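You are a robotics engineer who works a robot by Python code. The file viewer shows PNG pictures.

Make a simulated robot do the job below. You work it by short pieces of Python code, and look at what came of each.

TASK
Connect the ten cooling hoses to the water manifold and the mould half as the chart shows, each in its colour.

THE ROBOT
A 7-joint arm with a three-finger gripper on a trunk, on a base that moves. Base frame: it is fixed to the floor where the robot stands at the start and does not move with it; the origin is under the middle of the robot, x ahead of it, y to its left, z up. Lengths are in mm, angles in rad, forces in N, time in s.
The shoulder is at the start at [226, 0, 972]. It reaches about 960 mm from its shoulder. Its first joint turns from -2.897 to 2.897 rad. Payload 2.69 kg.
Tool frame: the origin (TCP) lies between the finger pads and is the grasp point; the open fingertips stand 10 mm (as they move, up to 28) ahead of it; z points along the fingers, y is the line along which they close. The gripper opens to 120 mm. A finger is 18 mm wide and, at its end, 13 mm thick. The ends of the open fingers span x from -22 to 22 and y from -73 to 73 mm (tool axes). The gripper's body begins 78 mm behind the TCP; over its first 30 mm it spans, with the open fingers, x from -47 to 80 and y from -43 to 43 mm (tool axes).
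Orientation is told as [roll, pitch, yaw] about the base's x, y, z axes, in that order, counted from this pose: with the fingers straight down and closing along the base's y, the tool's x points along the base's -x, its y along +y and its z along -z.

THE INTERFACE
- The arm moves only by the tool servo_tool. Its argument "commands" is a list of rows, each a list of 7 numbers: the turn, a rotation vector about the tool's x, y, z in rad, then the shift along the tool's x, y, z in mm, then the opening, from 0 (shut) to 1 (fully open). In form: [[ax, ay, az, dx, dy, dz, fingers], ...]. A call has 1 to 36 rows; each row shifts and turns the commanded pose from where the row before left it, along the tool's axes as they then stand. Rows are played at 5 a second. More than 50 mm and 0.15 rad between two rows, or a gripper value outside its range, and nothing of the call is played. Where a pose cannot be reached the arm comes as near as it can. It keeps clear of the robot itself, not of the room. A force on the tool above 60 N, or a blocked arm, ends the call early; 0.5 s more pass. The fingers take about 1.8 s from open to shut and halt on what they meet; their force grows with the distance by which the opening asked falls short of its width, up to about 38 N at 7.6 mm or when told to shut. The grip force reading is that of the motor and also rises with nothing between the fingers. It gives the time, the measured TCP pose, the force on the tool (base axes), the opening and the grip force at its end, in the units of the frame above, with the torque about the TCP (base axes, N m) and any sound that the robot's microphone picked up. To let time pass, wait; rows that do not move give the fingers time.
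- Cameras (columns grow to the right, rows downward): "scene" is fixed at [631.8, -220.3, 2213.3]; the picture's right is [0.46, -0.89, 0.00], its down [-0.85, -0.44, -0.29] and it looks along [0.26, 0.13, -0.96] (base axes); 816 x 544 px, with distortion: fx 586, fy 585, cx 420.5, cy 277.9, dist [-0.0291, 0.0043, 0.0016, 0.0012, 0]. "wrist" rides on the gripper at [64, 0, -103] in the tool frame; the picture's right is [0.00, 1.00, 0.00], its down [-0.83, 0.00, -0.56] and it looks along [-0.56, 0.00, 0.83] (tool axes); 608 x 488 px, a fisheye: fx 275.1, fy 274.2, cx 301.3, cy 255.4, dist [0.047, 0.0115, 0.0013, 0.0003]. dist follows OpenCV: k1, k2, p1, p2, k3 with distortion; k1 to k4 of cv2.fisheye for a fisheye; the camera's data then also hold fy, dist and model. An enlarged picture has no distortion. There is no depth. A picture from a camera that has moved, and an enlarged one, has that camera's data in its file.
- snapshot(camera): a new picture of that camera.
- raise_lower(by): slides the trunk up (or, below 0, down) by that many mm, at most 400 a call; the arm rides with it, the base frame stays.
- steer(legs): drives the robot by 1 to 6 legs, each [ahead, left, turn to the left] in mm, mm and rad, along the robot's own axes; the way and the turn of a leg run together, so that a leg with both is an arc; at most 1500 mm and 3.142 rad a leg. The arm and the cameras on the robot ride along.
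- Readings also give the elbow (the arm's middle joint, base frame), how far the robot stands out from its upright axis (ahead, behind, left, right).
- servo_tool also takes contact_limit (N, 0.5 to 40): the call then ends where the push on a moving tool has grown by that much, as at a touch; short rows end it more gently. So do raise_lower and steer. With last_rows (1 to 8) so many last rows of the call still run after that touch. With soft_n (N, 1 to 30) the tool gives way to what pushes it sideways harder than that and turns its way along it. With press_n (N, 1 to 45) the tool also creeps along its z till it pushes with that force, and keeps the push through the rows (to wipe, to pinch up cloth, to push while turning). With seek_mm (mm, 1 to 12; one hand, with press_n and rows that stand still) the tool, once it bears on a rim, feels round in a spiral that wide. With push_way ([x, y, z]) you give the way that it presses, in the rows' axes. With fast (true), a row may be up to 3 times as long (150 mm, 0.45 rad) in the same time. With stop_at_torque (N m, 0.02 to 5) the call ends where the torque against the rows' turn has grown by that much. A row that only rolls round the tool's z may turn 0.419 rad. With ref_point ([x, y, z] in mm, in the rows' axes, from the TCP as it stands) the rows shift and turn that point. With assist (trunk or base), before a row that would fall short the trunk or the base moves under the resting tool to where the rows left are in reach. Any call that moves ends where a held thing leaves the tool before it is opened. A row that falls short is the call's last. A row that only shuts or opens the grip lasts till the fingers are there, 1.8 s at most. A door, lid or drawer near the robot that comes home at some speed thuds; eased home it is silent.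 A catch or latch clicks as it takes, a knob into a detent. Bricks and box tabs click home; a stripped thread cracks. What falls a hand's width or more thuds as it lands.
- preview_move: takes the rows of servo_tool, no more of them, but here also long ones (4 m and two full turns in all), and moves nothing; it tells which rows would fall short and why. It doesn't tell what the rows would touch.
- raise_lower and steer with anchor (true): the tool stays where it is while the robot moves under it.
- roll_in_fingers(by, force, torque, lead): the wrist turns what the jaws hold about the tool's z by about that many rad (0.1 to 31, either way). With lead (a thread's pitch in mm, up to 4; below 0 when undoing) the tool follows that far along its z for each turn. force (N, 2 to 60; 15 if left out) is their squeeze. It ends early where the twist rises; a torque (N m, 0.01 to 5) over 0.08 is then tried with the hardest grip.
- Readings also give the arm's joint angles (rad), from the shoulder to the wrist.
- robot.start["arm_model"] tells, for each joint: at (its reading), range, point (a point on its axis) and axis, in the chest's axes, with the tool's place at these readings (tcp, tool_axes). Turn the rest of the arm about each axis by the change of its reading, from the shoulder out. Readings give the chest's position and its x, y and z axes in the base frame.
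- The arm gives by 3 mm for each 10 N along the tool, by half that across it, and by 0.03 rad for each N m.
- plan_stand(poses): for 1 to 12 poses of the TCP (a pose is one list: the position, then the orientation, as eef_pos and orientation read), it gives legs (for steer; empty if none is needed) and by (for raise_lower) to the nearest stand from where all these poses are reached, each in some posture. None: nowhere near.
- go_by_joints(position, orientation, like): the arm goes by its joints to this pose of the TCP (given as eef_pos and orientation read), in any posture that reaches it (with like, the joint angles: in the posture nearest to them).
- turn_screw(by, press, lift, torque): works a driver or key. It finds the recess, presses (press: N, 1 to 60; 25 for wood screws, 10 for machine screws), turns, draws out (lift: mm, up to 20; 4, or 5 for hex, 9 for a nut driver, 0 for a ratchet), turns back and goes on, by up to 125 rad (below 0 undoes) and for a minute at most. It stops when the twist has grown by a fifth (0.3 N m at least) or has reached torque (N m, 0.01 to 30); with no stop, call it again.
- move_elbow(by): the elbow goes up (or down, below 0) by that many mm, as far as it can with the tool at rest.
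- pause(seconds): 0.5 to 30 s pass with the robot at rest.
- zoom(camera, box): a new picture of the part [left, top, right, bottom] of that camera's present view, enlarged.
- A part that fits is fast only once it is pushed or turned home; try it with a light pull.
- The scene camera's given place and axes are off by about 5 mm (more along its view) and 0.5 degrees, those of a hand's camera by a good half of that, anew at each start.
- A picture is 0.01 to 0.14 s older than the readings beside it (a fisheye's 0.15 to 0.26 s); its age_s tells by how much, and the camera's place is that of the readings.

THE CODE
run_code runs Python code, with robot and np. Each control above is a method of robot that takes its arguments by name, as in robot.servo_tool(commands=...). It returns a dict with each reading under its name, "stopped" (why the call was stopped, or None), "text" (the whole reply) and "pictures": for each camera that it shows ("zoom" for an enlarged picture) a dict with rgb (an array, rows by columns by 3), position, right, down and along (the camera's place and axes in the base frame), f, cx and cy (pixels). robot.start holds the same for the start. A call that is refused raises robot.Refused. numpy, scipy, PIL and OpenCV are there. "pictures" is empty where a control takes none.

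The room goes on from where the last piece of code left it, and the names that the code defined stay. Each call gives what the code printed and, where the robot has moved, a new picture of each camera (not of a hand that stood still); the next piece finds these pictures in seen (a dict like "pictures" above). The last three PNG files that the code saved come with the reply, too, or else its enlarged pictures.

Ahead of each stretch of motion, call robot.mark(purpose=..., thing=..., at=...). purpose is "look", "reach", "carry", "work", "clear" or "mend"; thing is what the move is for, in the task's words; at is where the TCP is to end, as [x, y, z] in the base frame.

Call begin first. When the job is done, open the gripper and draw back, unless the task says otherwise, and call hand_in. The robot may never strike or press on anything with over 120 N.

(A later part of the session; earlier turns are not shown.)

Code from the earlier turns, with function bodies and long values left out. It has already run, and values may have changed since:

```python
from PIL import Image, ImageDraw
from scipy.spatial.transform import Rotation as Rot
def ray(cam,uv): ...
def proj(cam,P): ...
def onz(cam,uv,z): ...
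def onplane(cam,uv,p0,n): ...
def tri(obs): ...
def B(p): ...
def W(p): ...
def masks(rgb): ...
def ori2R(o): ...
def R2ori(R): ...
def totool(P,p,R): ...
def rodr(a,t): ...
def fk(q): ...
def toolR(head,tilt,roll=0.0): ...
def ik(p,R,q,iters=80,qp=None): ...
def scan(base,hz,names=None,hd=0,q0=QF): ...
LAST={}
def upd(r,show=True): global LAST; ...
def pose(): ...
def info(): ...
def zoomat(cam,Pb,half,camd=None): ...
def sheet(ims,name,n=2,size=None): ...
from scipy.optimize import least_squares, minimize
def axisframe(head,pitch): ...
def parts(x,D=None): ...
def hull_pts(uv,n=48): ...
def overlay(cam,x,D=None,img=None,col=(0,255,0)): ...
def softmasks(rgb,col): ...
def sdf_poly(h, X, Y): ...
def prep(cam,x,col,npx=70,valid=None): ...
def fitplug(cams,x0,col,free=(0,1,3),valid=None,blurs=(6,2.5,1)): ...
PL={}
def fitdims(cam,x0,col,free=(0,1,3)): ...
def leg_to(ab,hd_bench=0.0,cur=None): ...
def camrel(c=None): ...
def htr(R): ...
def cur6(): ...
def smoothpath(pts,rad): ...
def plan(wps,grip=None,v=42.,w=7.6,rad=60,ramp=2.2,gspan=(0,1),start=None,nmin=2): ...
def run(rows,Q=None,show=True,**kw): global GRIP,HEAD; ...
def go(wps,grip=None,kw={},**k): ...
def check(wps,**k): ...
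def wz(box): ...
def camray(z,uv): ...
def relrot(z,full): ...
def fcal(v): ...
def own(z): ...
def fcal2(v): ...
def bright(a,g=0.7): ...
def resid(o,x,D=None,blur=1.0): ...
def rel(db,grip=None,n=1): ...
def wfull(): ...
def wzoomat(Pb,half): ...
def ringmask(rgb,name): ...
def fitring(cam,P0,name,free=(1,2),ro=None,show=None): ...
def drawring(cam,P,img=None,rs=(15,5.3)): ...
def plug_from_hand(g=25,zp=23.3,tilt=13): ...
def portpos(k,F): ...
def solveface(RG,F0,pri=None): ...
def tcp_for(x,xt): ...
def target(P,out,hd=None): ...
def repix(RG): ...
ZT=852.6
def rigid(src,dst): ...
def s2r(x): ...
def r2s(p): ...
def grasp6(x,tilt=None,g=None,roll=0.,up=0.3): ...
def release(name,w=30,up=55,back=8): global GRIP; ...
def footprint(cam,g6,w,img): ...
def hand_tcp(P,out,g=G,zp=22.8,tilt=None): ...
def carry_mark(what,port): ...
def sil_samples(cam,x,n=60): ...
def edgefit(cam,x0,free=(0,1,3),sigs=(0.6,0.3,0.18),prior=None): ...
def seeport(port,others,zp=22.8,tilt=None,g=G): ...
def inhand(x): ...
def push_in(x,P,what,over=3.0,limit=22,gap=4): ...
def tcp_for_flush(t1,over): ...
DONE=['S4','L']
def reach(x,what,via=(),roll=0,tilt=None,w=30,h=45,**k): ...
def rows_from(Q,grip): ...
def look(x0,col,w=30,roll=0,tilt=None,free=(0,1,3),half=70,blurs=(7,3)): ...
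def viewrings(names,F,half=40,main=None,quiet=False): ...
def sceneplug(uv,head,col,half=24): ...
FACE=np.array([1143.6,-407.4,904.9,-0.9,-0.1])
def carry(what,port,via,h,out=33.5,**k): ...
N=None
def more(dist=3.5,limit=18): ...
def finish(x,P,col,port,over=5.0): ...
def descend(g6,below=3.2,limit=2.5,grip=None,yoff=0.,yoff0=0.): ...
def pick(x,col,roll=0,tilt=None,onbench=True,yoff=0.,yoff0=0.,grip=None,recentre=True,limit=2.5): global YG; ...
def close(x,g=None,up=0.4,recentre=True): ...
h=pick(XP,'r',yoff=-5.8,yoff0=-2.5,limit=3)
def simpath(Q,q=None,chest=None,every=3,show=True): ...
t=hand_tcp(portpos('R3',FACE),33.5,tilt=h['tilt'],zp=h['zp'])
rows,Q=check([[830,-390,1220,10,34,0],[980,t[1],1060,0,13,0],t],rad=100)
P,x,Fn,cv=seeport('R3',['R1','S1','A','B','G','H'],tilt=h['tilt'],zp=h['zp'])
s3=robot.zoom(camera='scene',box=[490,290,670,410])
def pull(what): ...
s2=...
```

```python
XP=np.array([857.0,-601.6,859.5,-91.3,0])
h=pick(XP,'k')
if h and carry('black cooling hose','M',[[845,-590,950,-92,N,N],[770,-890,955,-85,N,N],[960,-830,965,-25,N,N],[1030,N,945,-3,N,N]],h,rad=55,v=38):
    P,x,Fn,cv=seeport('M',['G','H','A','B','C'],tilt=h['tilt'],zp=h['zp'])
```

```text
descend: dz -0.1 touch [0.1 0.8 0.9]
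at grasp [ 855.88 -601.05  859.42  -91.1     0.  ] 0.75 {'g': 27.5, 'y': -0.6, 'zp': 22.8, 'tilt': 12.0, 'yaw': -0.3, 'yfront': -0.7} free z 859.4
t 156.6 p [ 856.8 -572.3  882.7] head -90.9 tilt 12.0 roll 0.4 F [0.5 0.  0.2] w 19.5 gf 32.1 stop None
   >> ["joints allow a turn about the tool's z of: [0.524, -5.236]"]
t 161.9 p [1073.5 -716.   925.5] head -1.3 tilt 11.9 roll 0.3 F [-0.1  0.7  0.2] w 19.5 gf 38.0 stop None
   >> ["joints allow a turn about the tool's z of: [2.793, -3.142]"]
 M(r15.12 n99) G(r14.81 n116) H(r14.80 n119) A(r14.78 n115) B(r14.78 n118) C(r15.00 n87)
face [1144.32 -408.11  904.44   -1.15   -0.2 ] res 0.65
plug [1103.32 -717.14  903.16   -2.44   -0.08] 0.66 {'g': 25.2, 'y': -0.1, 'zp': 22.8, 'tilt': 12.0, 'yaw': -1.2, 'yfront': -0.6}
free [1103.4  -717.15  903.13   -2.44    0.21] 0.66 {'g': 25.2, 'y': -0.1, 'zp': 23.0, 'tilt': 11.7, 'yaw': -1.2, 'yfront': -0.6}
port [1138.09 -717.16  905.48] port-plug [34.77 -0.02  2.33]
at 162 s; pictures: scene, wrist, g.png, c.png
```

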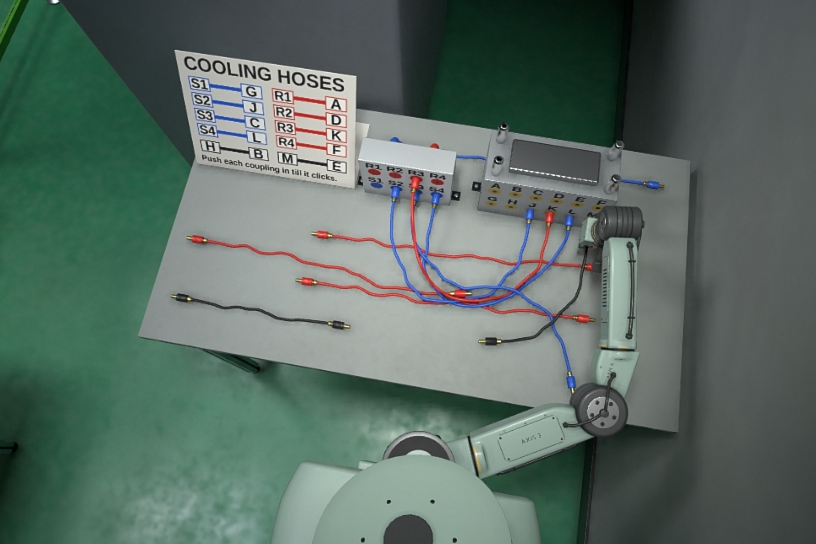

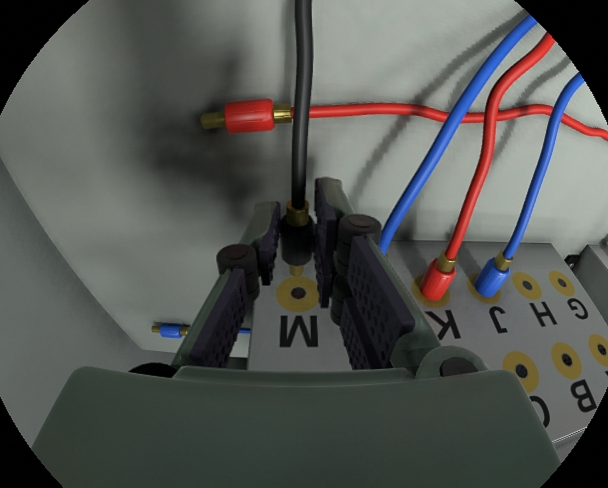

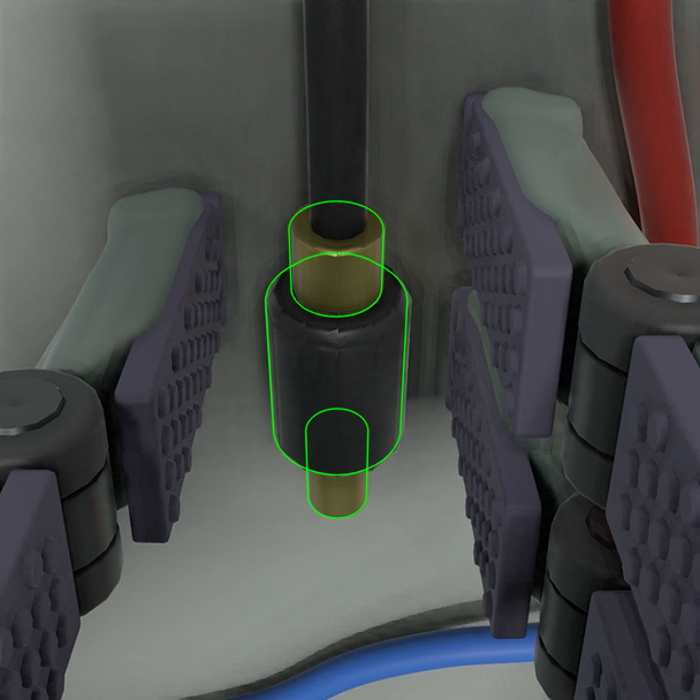

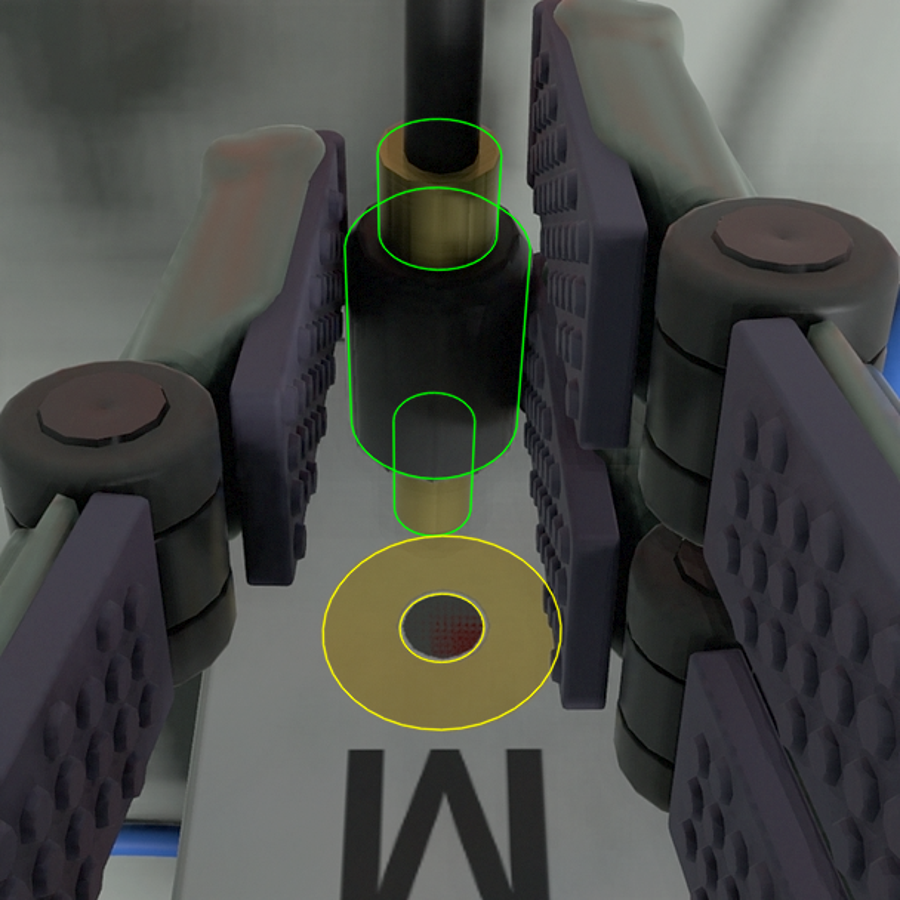

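```python
if finish(x,P,'k','M'):
    seen['scene']=robot.snapshot(camera='scene')['pictures']['scene']
    s=zoomat('scene',B(onz(seen['scene'],(497,341),865)),36,camd=seen['scene']); Image.fromarray(s['rgb']).save('s2.png'); SS=s
```

```text
t 164.8 p [1109.9 -715.3  928. ] head 0.4 tilt 11.0 roll 0.2 F [-15.6   3.5  -1.9] w 19.5 gf 37.9 stop None
   >> ["joints allow a turn about the tool's z of: [2.967, -2.967]", 'heard: snap']
short of flush by [-1.7 -1.5 -0.2] torque [0.15 0.32 0.08]
pull 9.8 mm: force 5.8 N, moved -1.4 mm HOLDS None []
at 166 s; pictures: scene, wrist, in.png, s2.png
```

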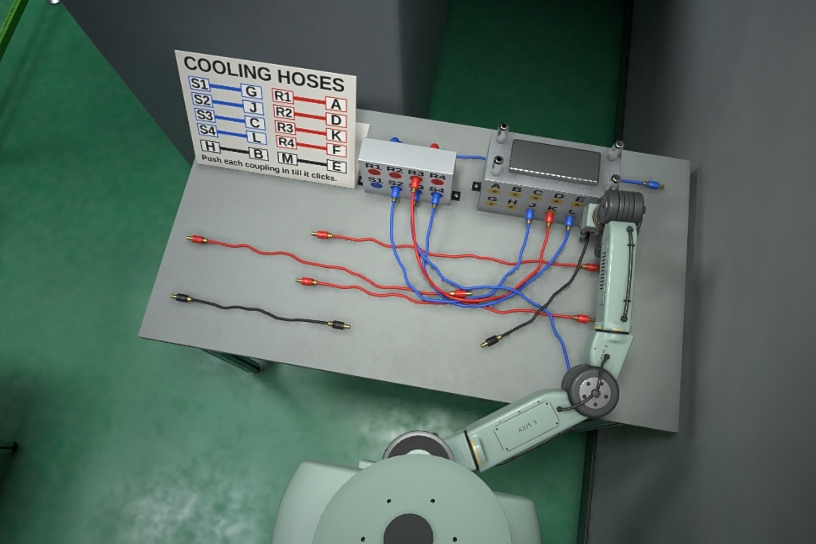

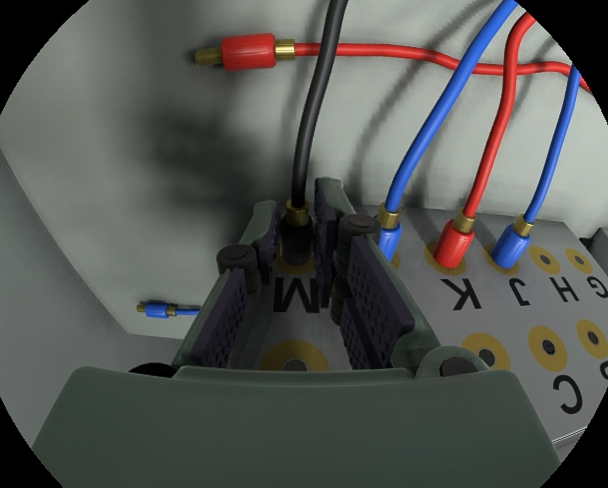

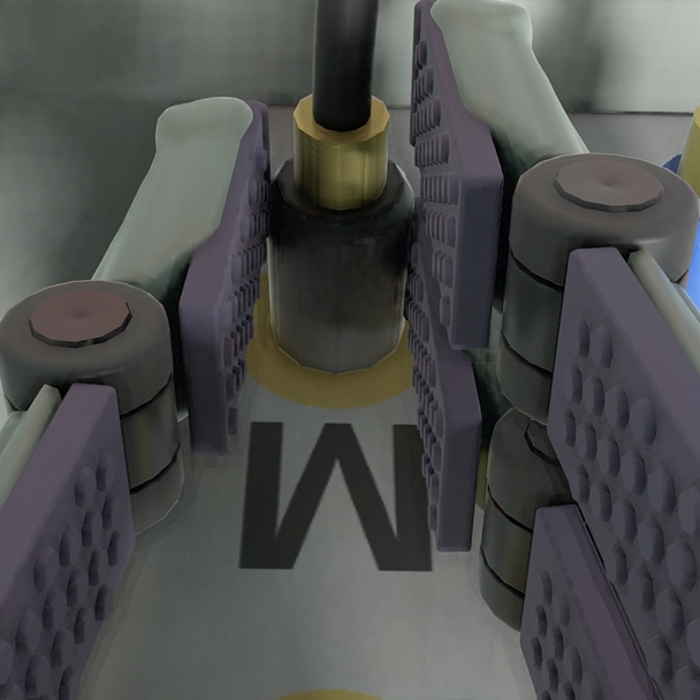

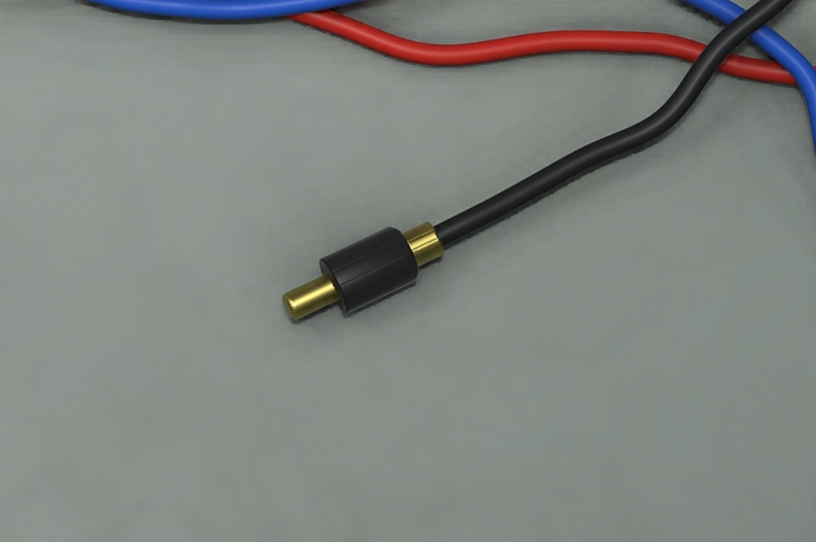

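```python
def plug_from_px(c,tip,rear,z=865):
    a,b=B(onz(c,[tip,rear],z)); d=(a-b)/np.linalg.norm(a-b); m=(a+b)/2
    x=np.r_[m+d*(51/2-15.5),np.degrees(np.arctan2(d[1],d[0])),0]
    x,e=edgefit(c,x,sigs=(1.5,0.8,0.5)); Image.fromarray(overlay(c,x)).save('s.png'); print('scene plug',x,'%.2f'%e,'-> robot',s2r(x)); return s2r(x)
XP=plug_from_px(SS,(286,309),(439,237))
release('black coupling in M')
if reach(XP,'black cooling hose, other coupling',via=[[1010,-680,1030,20,12,0],[860,-560,1010,105,12,0]],rad=80):
    XP,g6,c=look(XP,'k')
```

```text
scene plug [ 807.25 -509.74  865.    124.9     0.  ] 0.84 -> robot [ 807.78 -511.63  860.4   123.87    0.  ]
t 168.2 p [1097.4 -717.4  983.4] head 0.4 tilt 11.8 roll -0.2 F [-0.7 -0.2 -0.3] w 29.6 gf 0.0 stop None
   >> ["joints allow a turn about the tool's z of: [2.967, -2.967]"]
t 172.3 p [ 824.3 -537.   928.6] head 124.0 tilt 12.5 roll 0.0 F [-1.1  0.2  0. ] w 29.6 gf 0.1 stop None
   >> ["joints allow a turn about the tool's z of: [1.047, -1.571]"]
q [1.578, 1.744, -1.285, 2.143, 2.093, -1.705, -1.525] elbow [ 540. -755. 1095.] trunk [-605.0, 8.0] base [395.9, -296.0, 0.301] chest [ 412. -401. 1026.]
plug [ 811.25 -515.03  860.4   124.07    0.  ] 0.90 | all free [ 811.14 -514.89  860.36  124.13    0.81] 0.89 | vs guess [ 3.47 -3.39  0.    0.2   0.  ]
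at 172 s; pictures: scene, wrist, s.png, c.png
```

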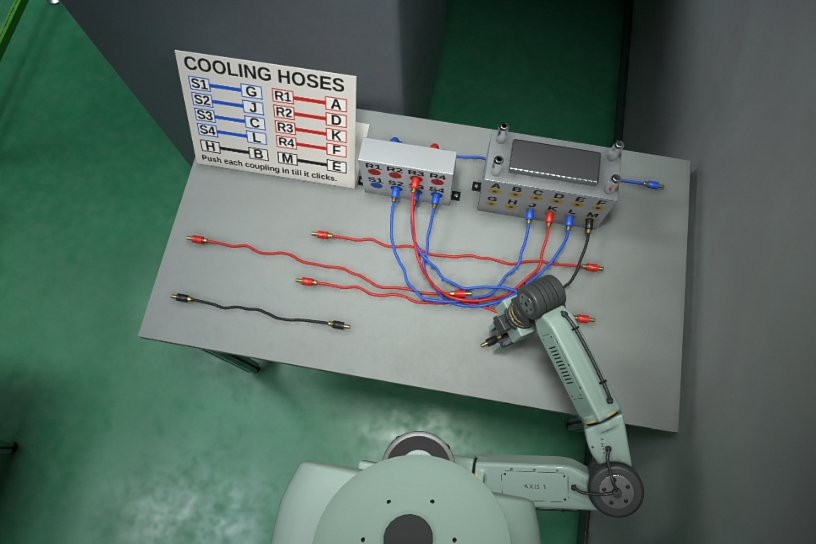

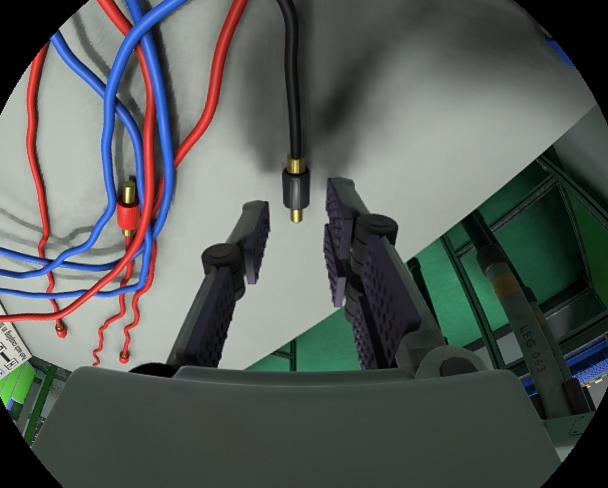

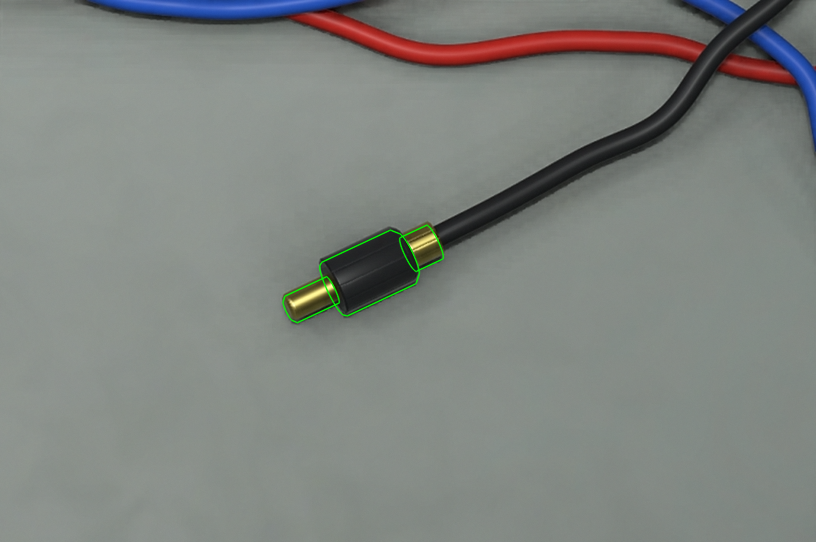

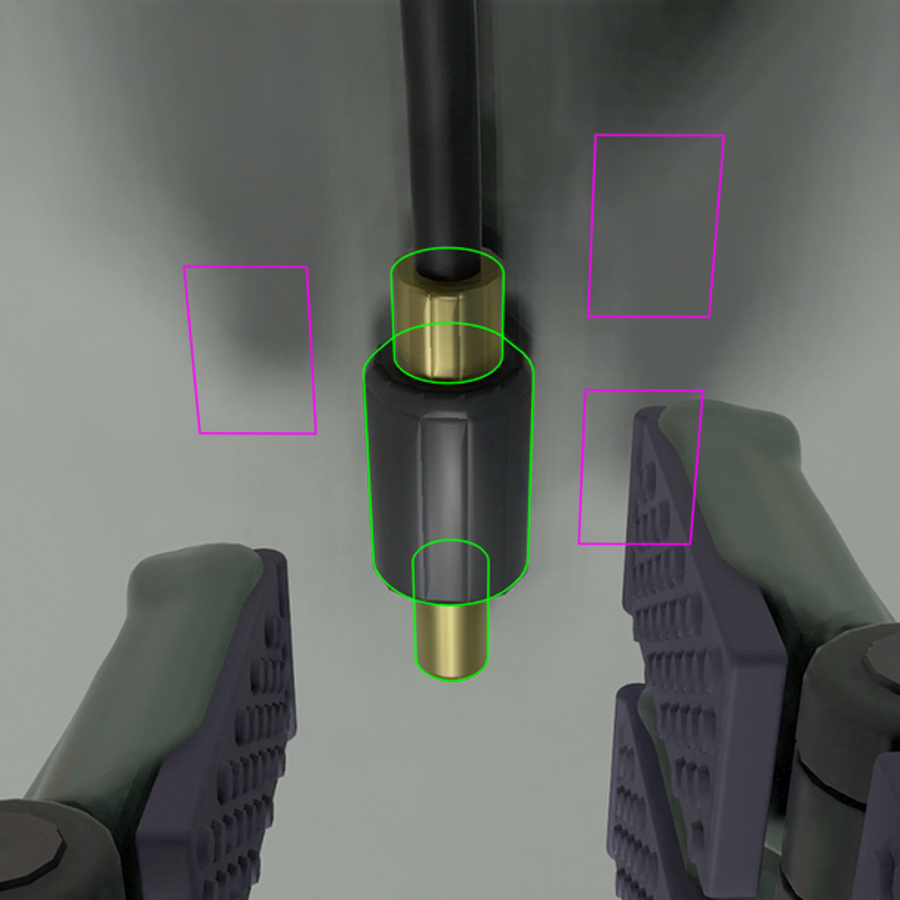

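```python
h=pick(XP,'k')
if h and carry('black cooling hose','E',[[855,-555,975,112,N,N],[965,-580,1035,52,N,N],[1030,-660,1015,4,N,N]],h,rad=70):
    P,x,Fn,cv=seeport('E',['G','H','A','B','C'],tilt=h['tilt'],zp=h['zp'])
```

```text
descend: dz -1.9 touch [-0.9 -0.2  0.2]
at grasp [ 811.64 -514.4   858.52  124.12    0.  ] 0.89 {'g': 25.9, 'y': 0.4, 'zp': 22.8, 'tilt': 11.7, 'yaw': 0.1, 'yfront': 0.4} free z 858.6
t 176.6 p [ 827.2 -539.6  882.8] head 124.1 tilt 11.7 roll -0.2 F [-0.7  0.3  1. ] w 18.7 gf 34.3 stop None
   >> ["joints allow a turn about the tool's z of: [1.571, -1.571]"]
t 181.1 p [1076.8 -668.7  996.2] head -0.8 tilt 11.9 roll 0.2 F [0.5 0.3 0.4] w 18.7 gf 38.2 stop None
   >> ["joints allow a turn about the tool's z of: [2.793, -3.142]"]
 E(r15.01 n110) G(r14.74 n119) H(r14.75 n120) A(r14.75 n120) B(r14.79 n120) C(r14.88 n120)
face [1145.38 -409.88  904.92   -1.21    0.11] res 0.54
plug [1105.3  -669.43  973.96   -1.15    0.16] 0.69 {'g': 23.9, 'y': -0.3, 'zp': 22.8, 'tilt': 11.7, 'yaw': -0.3, 'yfront': -0.4}
free [1105.38 -669.42  973.9    -1.19    0.36] 0.69 {'g': 23.9, 'y': -0.3, 'zp': 22.9, 'tilt': 11.5, 'yaw': -0.4, 'yfront': -0.4}
port [1139.84 -671.08  974.29] port-plug [34.54 -1.65  0.33]
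at 181 s; pictures: scene, wrist, g.png, c.png
```

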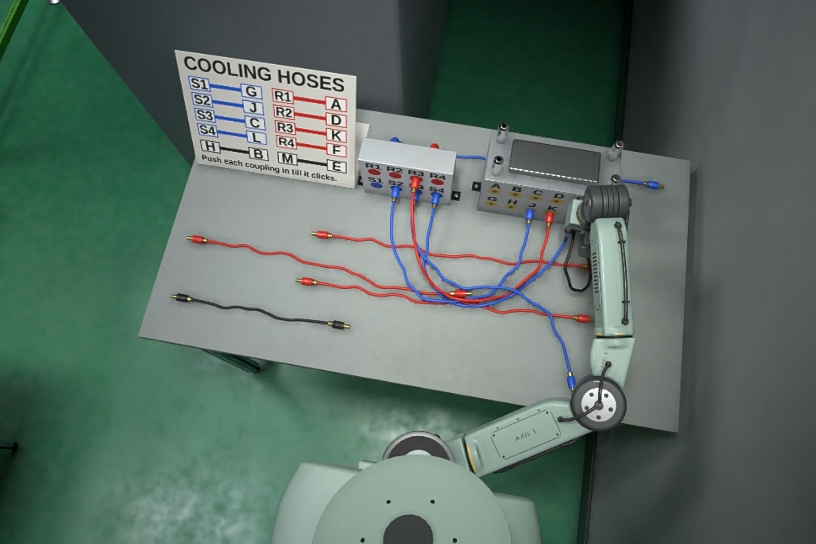

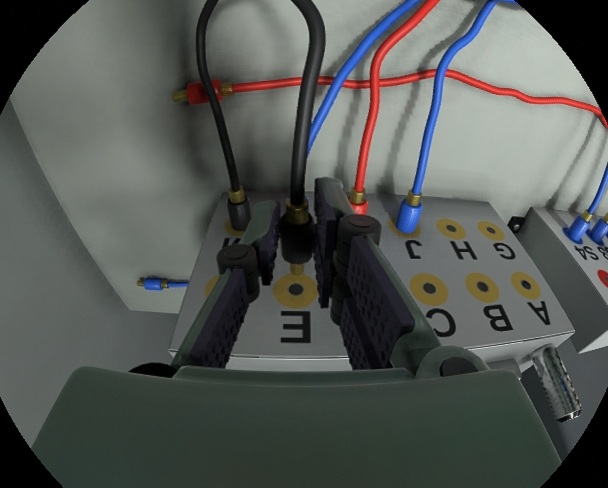

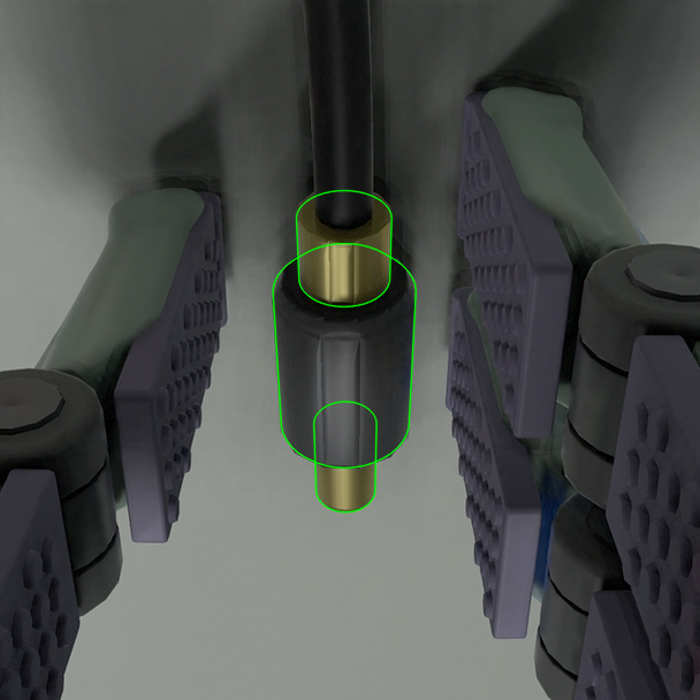

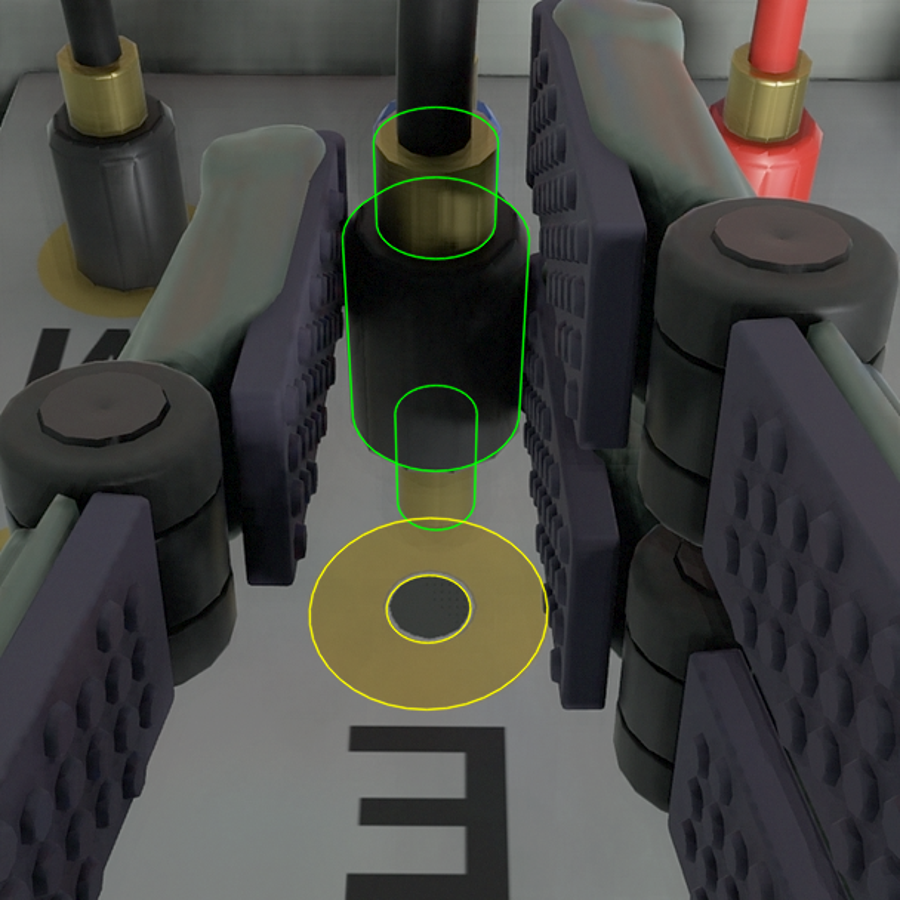

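```python
P[2]+=0.6
ok=finish(x,P,'k','E')
def segdist(p,a,b):
    t=np.clip((p-a)@(b-a)/((b-a)@(b-a)),0,1); return np.linalg.norm(p-a-t*(b-a))
pins=[np.array([1163,-723,1082.]),np.array([1246,-724,1082.])]
x4=np.array([1281.5,-891,860.4,-91,0])
for base in [(380,-540),(390,-560),(400,-580),(380,-580)]:
  for roll in (5,):
    g=grasp6(x4,tilt=11,roll=roll); ch=np.array([base[0]+126,base[1],1028.])
    for q3 in (-1.6,-1.3):
        q,e,Pj=ik(g[:3]-ch,toolR(*g[3:]),np.array([0.7,1.7,q3,0.8,1.5,-1.6,1.4]),iters=30); Pj=Pj+ch
        print(base,roll,'err %.0f'%e,q,'elb',Pj[3].round(),'wr',Pj[5].round(),'pin dist',[round(segdist(p,Pj[3],Pj[5])) for p in pins])
```

```text
t 184.0 p [1110.9 -667.4  999. ] head -0.4 tilt 10.9 roll -0.1 F [-15.4   3.   -2.6] w 18.7 gf 37.3 stop None
   >> ["joints allow a turn about the tool's z of: [2.967, -3.142]", 'heard: snap']
short of flush by [ 0.4 -3.  -1.8] torque [0.09 0.34 0.09]
pull 9.8 mm: force 9.5 N, moved -0.2 mm HOLDS None []
(380, -540) 5 err 0 [ 0.65  1.69 -1.55  0.49  1.43 -1.57  1.43] elb [ 913. -727. 1071.] wr [1261. -816. 1113.] pin dist [68, 89]
(380, -540) 5 err 0 [ 0.65  1.67 -1.47  0.49  1.35 -1.59  1.43] elb [ 913. -727. 1067.] wr [1261. -816. 1113.] pin dist [68, 89]
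(390, -560) 5 err 0 [ 0.74  1.7  -1.57  0.72  1.46 -1.58  1.57] elb [ 903. -775. 1074.] wr [1261. -816. 1113.] pin dist [83, 94]
(390, -560) 5 err 0 [ 0.74  1.68 -1.5   0.72  1.4  -1.61  1.57] elb [ 904. -775. 1068.] wr [1261. -816. 1113.] pin dist [83, 94]
(400, -580) 5 err 0 [ 0.8   1.71 -1.58  0.87  1.48 -1.59  1.67] elb [ 901. -810. 1078.] wr [1261. -816. 1113.] pin dist [94, 96]
(400, -580) 5 err 0 [ 0.8   1.69 -1.52  0.87  1.43 -1.61  1.66] elb [ 901. -811. 1071.] wr [1261. -816. 1113.] pin dist [93, 96]
(380, -580) 5 err 0 [ 0.7   1.7  -1.57  0.69  1.46 -1.59  1.59] elb [ 903. -782. 1074.] wr [1261. -816. 1113.] pin dist [85, 94]
(380, -580) 5 err 0 [ 0.69  1.68 -1.5   0.69  1.39 -1.61  1.58] elb [ 903. -782. 1068.] wr [1261. -816. 1113.] pin dist [85, 94]
at 185 s; pictures: scene, wrist, in.png
```

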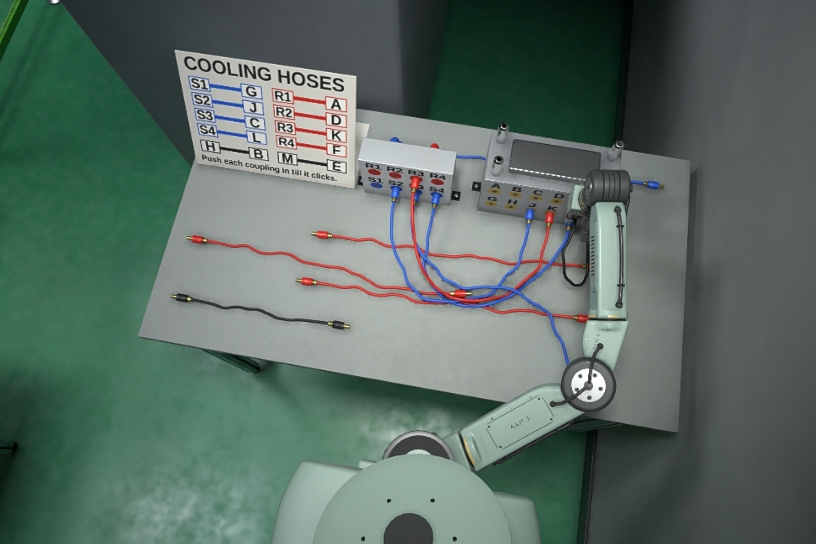

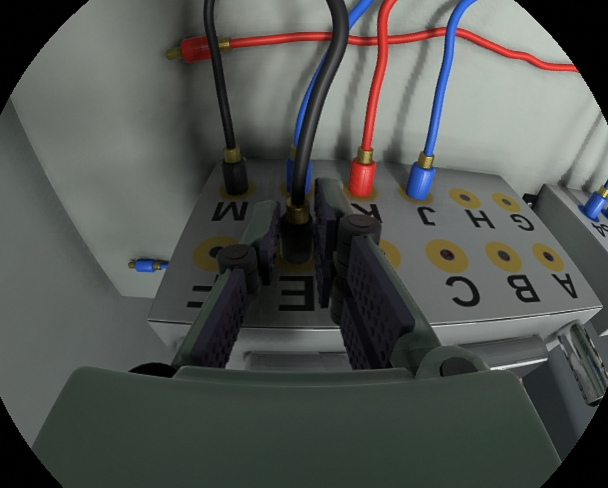

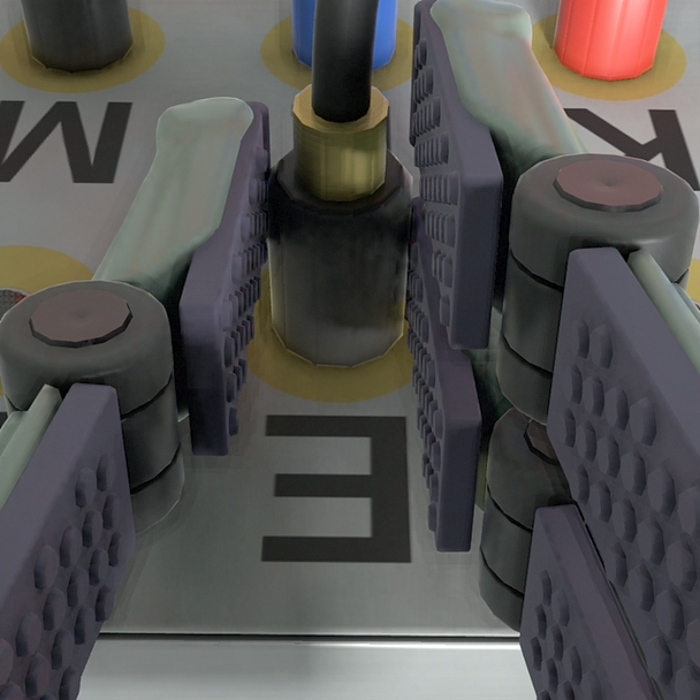

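```python
release('black coupling in E',back=20)
g4=grasp6(x4,tilt=11,roll=5)
robot.mark(purpose='reach',thing='blue cooling hose behind the mould, right coupling',at=W(g4[:3]).tolist())
go([[1072,-690,1110,-25,11,2],[1075,-722,1140,-60,11,3]],rad=40); info()
ch=B(LAST['chest position']); base=ch[:2]-[126,0]; print(base)
upd(robot.steer(legs=[[float(386-base[0]),float(-555-base[1]),0.0]])); info()
```

```text
t 187.2 p [1087.3 -667.5 1054.3] head -0.5 tilt 11.5 roll -0.1 F [-0.5 -0.7 -0.9] w 29.4 gf 0.2 stop None
   >> ["joints allow a turn about the tool's z of: [2.967, -3.142]"]
t 189.7 p [1074.3 -723.7 1139.3] head -60.5 tilt 10.9 roll 3.0 F [-0.4  0.   0. ] w 29.4 gf 0.0 stop None
   >> ["joints allow a turn about the tool's z of: [2.094, -3.84]"]
q [0.937, 2.122, -1.541, 0.757, 1.824, -1.824, 0.916] elbow [ 723. -627. 1216.] trunk [-603.0, 10.0] base [395.9, -296.0, 0.301] chest [ 412. -402. 1026.]
[ 286.45 -402.22]
t 191.8 p [1172.6 -874.8 1140.3] head -60.4 tilt 10.9 roll 3.0 F [ 0.  -0.3 -0.3] w 29.4 gf 0.0 stop None
q [0.939, 2.122, -1.541, 0.761, 1.824, -1.822, 0.915] elbow [ 820. -779. 1217.] trunk [-603.0, 10.0] base [534.1, -413.6, 0.303] chest [ 511. -552. 1026.]
at 192 s; pictures: scene, wrist
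```

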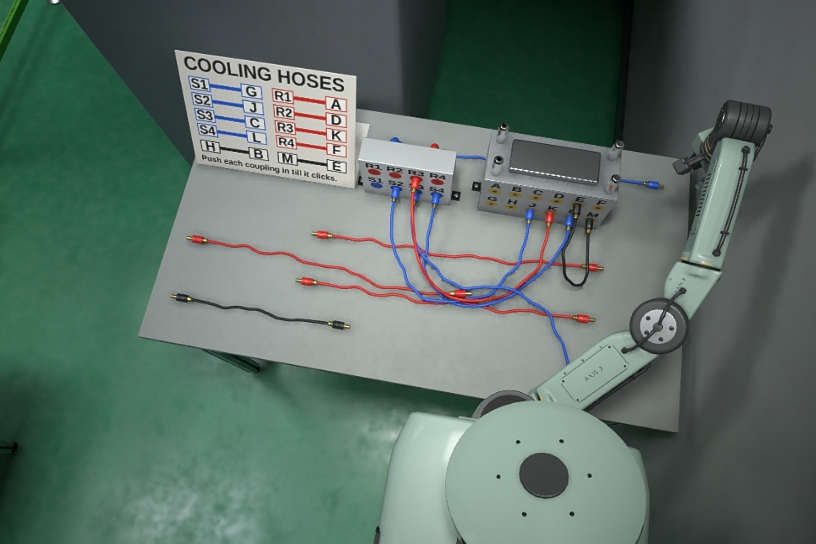

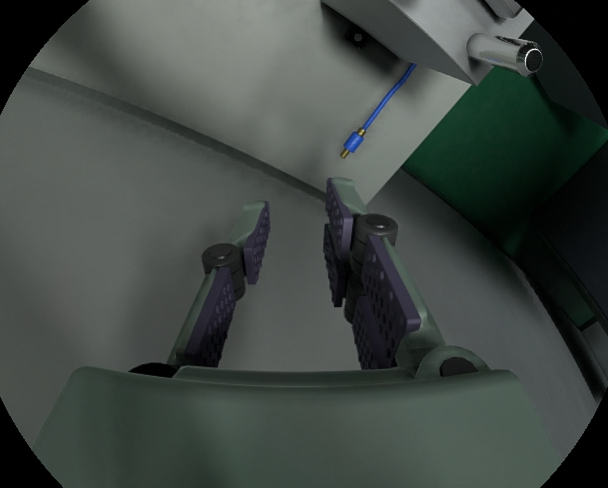

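```python
cb=wzoomat(x4[:3]+[0,15,0],30); xb,e=fitplug([cb],x4,'b',blurs=(10,5,2)); print('b4R',xb,e)
wf=wfull(); print('mould front corner',B(onz(wf,(322,2),ZT)),'back top corner',B(onz(wf,(478,86),1024.5)),'pin base',B(onz(wf,(480,49),1024.5)),'table corner',B(onz(wf,(364,205),ZT)))
XP=xb.copy(); g4=grasp6(XP,tilt=11,roll=5)
rows,Q=plan([[1250,g4[1]-10,1060,-85,11,5],g4+[0,-3,50,0,0,0]],grip=30/120,rad=60,v=32); o=simpath(Q,every=2)
print([[round(segdist(p,P_[3],P_[5])) for p in pins] for q,e,P_ in o]); print(robot.preview_move(commands=rows)['text'])
```

```text
b4R [1281.12 -893.34  860.4   -91.16    0.  ] 0.012581989602410996
mould front corner [1144.62 -746.74  852.6 ] back top corner [1269.66 -746.98 1024.5 ] pin base [1249.57 -725.07 1024.5 ] table corner [1368.22 -964.3   852.6 ]
0 [1177. -875. 1135.  -61.   11.    3.] err 0 [ 0.93  2.07 -1.43  0.75  1.7  -1.87  0.95] m 0.10 elb [ 828. -783. 1202.] wr [1145. -842. 1366.]
2 [1213. -874. 1098.  -73.   11.    4.] err 0 [ 0.8   2.   -1.45  0.62  1.58 -1.84  1.11] m 0.17 elb [ 864. -762. 1179.] wr [1184. -836. 1329.]
4 [1247. -873. 1047.  -84.   11.    5.] err 0 [ 0.67  1.92 -1.49  0.45  1.5  -1.78  1.24] m 0.23 elb [ 898. -734. 1152.] wr [1223. -830. 1278.]
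6 [1266. -870.  989.  -88.   11.    5.] err 0 [ 0.65  1.84 -1.5   0.47  1.46 -1.71  1.35] m 0.29 elb [ 909. -735. 1123.] wr [1245. -825. 1220.]
8 [1278. -867.  939.  -91.   11.    5.] err 0 [ 0.64  1.76 -1.51  0.49  1.43 -1.66  1.42] m 0.35 elb [ 915. -736. 1097.] wr [1259. -822. 1169.]
9 [1280. -867.  932.  -91.   11.    5.] err 0 [ 0.64  1.75 -1.51  0.49  1.42 -1.65  1.43] m 0.36 elb [ 916. -736. 1094.] wr [1261. -821. 1163.]
[[278, 318], [259, 298], [231, 269], [202, 239], [175, 211], [151, 184], [130, 159], [109, 136], [96, 121], [91, 116]]
every row is in reach
at 192 s; pictures: scene, wrist, 307_zoom.png
```

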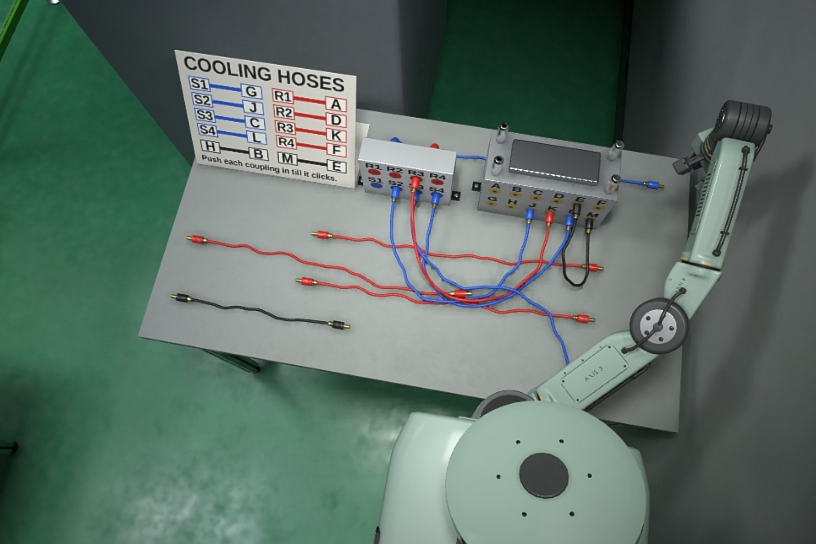

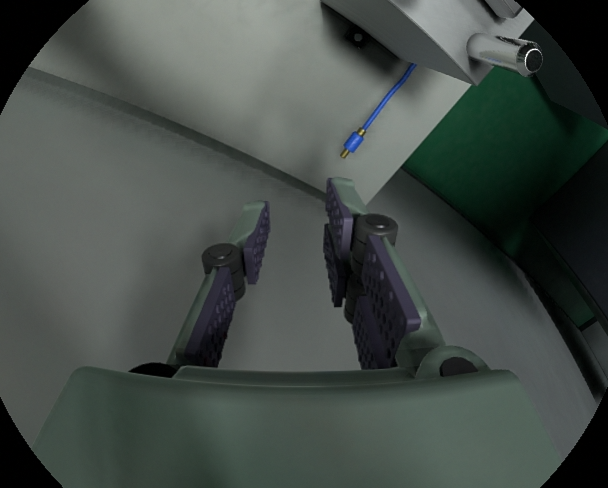

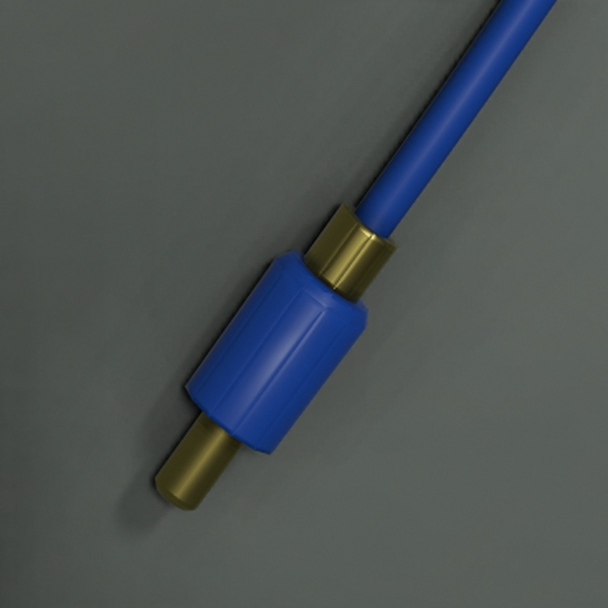

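```python
run(rows,Q); info()
def armpts():
    p,R,Pj,A=fk(np.array(LAST['joint angles'])); return Pj+B(LAST['chest position'])
Pj=armpts(); print(Pj[3].round(),Pj[5].round(),[round(segdist(p,Pj[3],Pj[5])) for p in pins])
XP,g6,c=look(XP,'b',roll=5,tilt=11)
o=simpath([g6],every=1); print([round(segdist(p,o[0][2][3],o[0][2][5])) for p in pins])
s2=robot.zoom(camera='scene',box=[570,100,780,240]); Image.fromarray(s2['pictures']['zoom']['rgb']).save('s2.png')
```

```text
t 194.3 p [1279.4 -868.2  930.9] head -92.1 tilt 10.9 roll 4.7 F [-0.5 -0.6 -0.4] w 29.4 gf 0.0 stop None
   >> ["joints allow a turn about the tool's z of: [1.571, -4.363]"]
q [0.621, 1.799, -1.719, 0.461, 1.627, -1.599, 1.419] elbow [ 916. -730. 1102.] trunk [-603.0, 10.0] base [534.4, -413.8, 0.303] chest [ 510. -553. 1026.]
[ 916. -730. 1102.] [1262. -820. 1160.] [90, 114]
plug [1281.06 -892.54  860.4   -91.22    0.  ] 0.73 | all free [1281.06 -892.47  860.56  -91.17   -0.01] 0.68 | vs guess [-0.06  0.8   0.   -0.06  0.  ]
0 [1280. -863.  882.  -91.   11.    5.] err 0 [ 0.69  1.73 -1.67  0.61  1.55 -1.55  1.52] m 0.43 elb [ 906. -754. 1080.] wr [1261. -818. 1113.]
[78, 94]
at 194 s; pictures: scene, wrist, c.png, s2.png
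```

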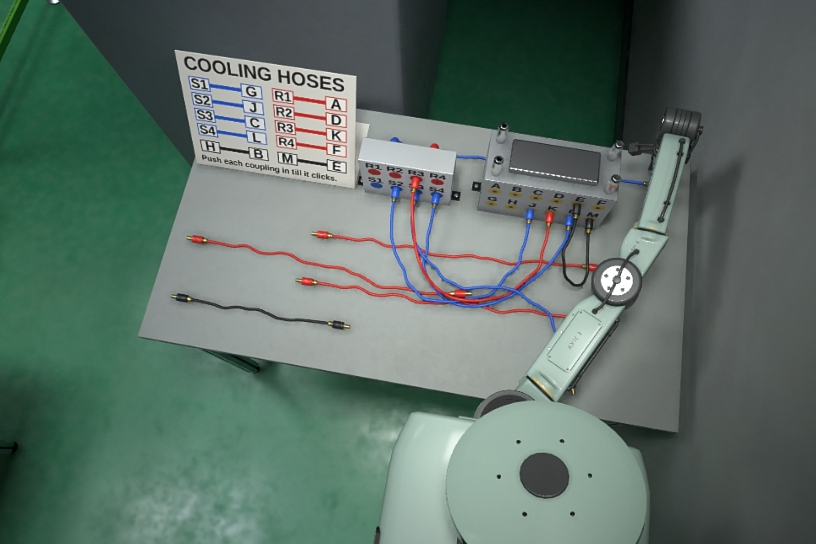

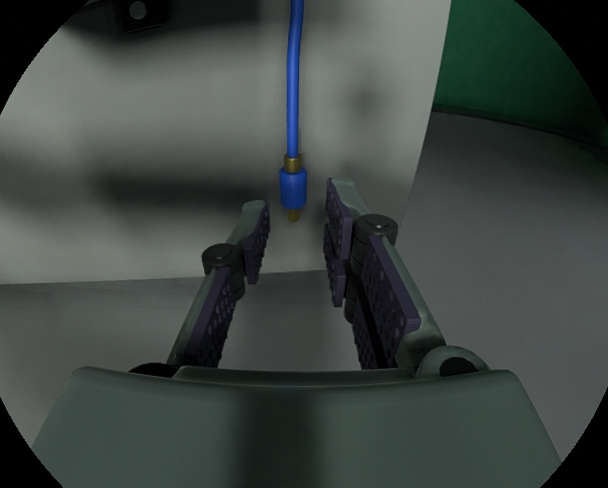

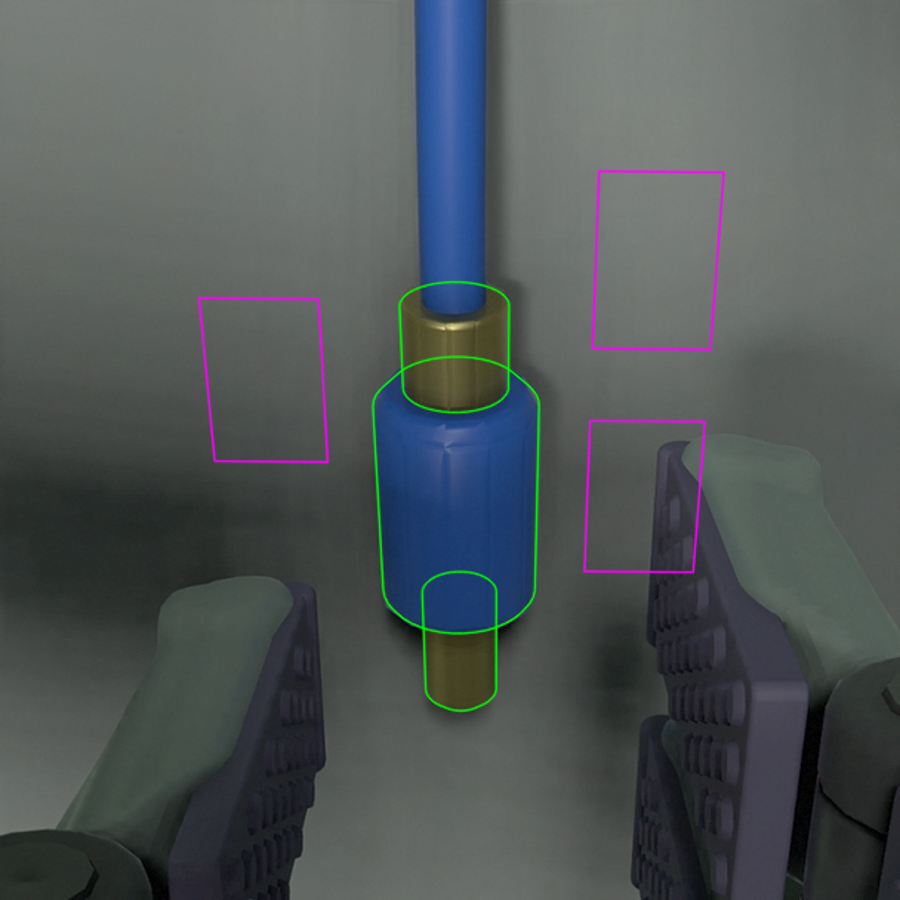

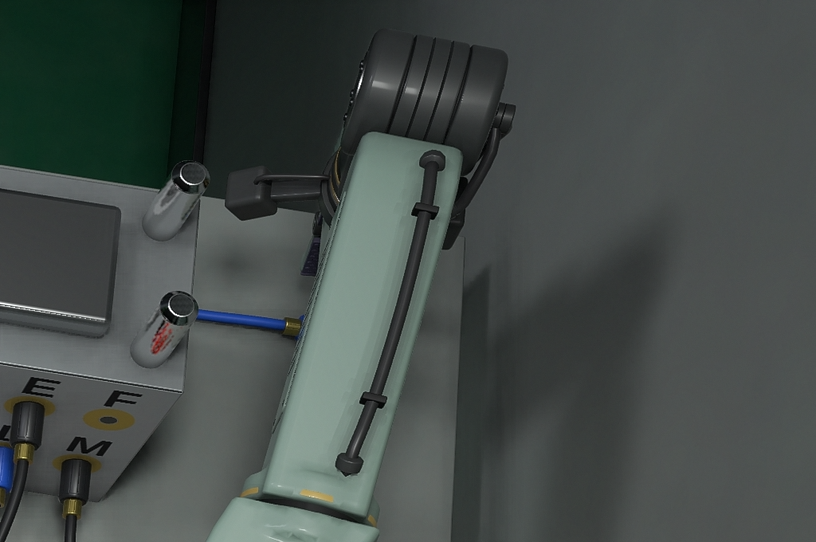

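```python
def htr(R):
    y=R[:,1]; h0=np.degrees(np.arctan2(-y[0],y[1])); d=axisframe(h0,0)[0]
    r=least_squares(lambda v:Rot.from_matrix(toolR(*v).T@R).as_rotvec(),[h0,np.degrees(np.arctan2(R[:,2]@d,-R[2,2])),0.0])
    return r.x
h=pick(XP,'b',roll=5,tilt=11)
info()
wps=[[1283,-878,1010,-88,16,5],[1285,-885,1200,-58,48,0],[1265,-880,1420,-32,82,0],[1160,-865,1580,-26,100,0],[1000,-820,1640,-24,103,0]]
rows,Q=check(wps,rad=80); o=simpath(Q,every=2); print(min(min(segdist(p,P_[3],P_[5]) for p in pins) for q,e,P_ in o))
```

```text
descend: dz -0.4 touch [ 0.4 -0.3 -0.3]
at grasp [1282.15 -891.8   860.04  -91.12    0.  ] 0.72 {'g': 24.8, 'y': -0.2, 'zp': 22.2, 'tilt': 10.9, 'yaw': -0.1, 'yfront': -0.2} free z 860.7
t 198.4 p [1281.2 -861.9  880.8] head -92.1 tilt 10.8 roll 5.2 F [-0.9  0.1  0.6] w 18.7 gf 37.1 stop None
   >> ["joints allow a turn about the tool's z of: [1.396, -4.538]"]
q [0.695, 1.759, -1.759, 0.628, 1.649, -1.511, 1.52] elbow [ 905. -756. 1086.] trunk [-604.0, 9.0] base [534.4, -413.8, 0.303] chest [ 510. -552. 1025.]
25 rows; every row is in reach
0 [1281. -863.  890.  -91.   11.    5.] err 0 [ 0.69  1.75 -1.68  0.6   1.57 -1.55  1.5 ] m 0.42 elb [ 907. -750. 1084.] wr [1261. -817. 1120.]
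2 [1282. -871.  960.  -89.   14.    5.] err 0 [ 0.59  1.81 -1.6   0.4   1.46 -1.64  1.35] m 0.36 elb [ 921. -717. 1109.] wr [1261. -814. 1187.]
4 [1283. -879. 1042.  -82.   22.    4.] err 5 [ 0.52  1.9  -1.56  0.3   1.31 -1.68  1.17] m 0.26 elb [ 924. -689. 1143.] wr [1251. -790. 1258.]
6 [1284. -882. 1113.  -72.   33.    2.] err 0 [ 0.56  1.97 -1.47  0.43  1.14 -1.67  1.05] m 0.20 elb [ 910. -697. 1167.] wr [1236. -761. 1309.]
8 [1284. -884. 1180.  -62.   44.    1.] err 0 [ 0.68  1.98 -1.28  0.7   0.93 -1.66  0.96] m 0.19 elb [ 885. -733. 1176.] wr [1203. -740. 1348.]
10 [1280. -884. 1251.  -52.   56.    0.] err 0 [ 0.77  1.94 -1.05  0.89  0.71 -1.61  0.82] m 0.22 elb [ 868. -759. 1172.] wr [1160. -730. 1383.]
12 [1273. -882. 1328.  -43.   68.    0.] err 0 [ 0.8   1.89 -0.82  1.02  0.54 -1.52  0.65] m 0.27 elb [ 860. -775. 1162.] wr [1113. -734. 1417.]
14 [1259. -879. 1408.  -34.   80.    0.] err 0 [ 0.8   1.86 -0.61  1.07  0.44 -1.38  0.47] m 0.30 elb [ 859. -779. 1157.] wr [1068. -748. 1451.]
16 [1223. -874. 1483.  -30.   89.    0.] err 0 [ 0.77  1.87 -0.42  1.11  0.38 -1.31  0.32] m 0.29 elb [ 859. -776. 1163.] wr [1019. -758. 1487.]
18 [1175. -866. 1550.  -27.   96.    0.] err 0 [ 0.75  1.92 -0.27  1.13  0.34 -1.29  0.21] m 0.25 elb [ 857. -768. 1179.] wr [ 967. -759. 1523.]
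20 [1109. -851. 1598.  -25.  101.    0.] err 0 [ 0.75  1.97 -0.14  1.2   0.33 -1.36  0.14] m 0.20 elb [ 848. -765. 1196.] wr [ 900. -751. 1554.]
22 [1034. -830. 1627.  -24.  102.    0.] err 0 [ 0.79  2.03 -0.07  1.28  0.37 -1.49  0.12] m 0.13 elb [ 828. -769. 1217.] wr [ 825. -735. 1577.]
24 [1000. -820. 1640.  -24.  103.    0.] err 0 [ 0.85  2.07 -0.05  1.3   0.43 -1.54  0.14] m 0.09 elb [ 809. -775. 1229.] wr [ 790. -727. 1587.]
78.75708496415768
at 198 s; pictures: scene, wrist, g.png
```

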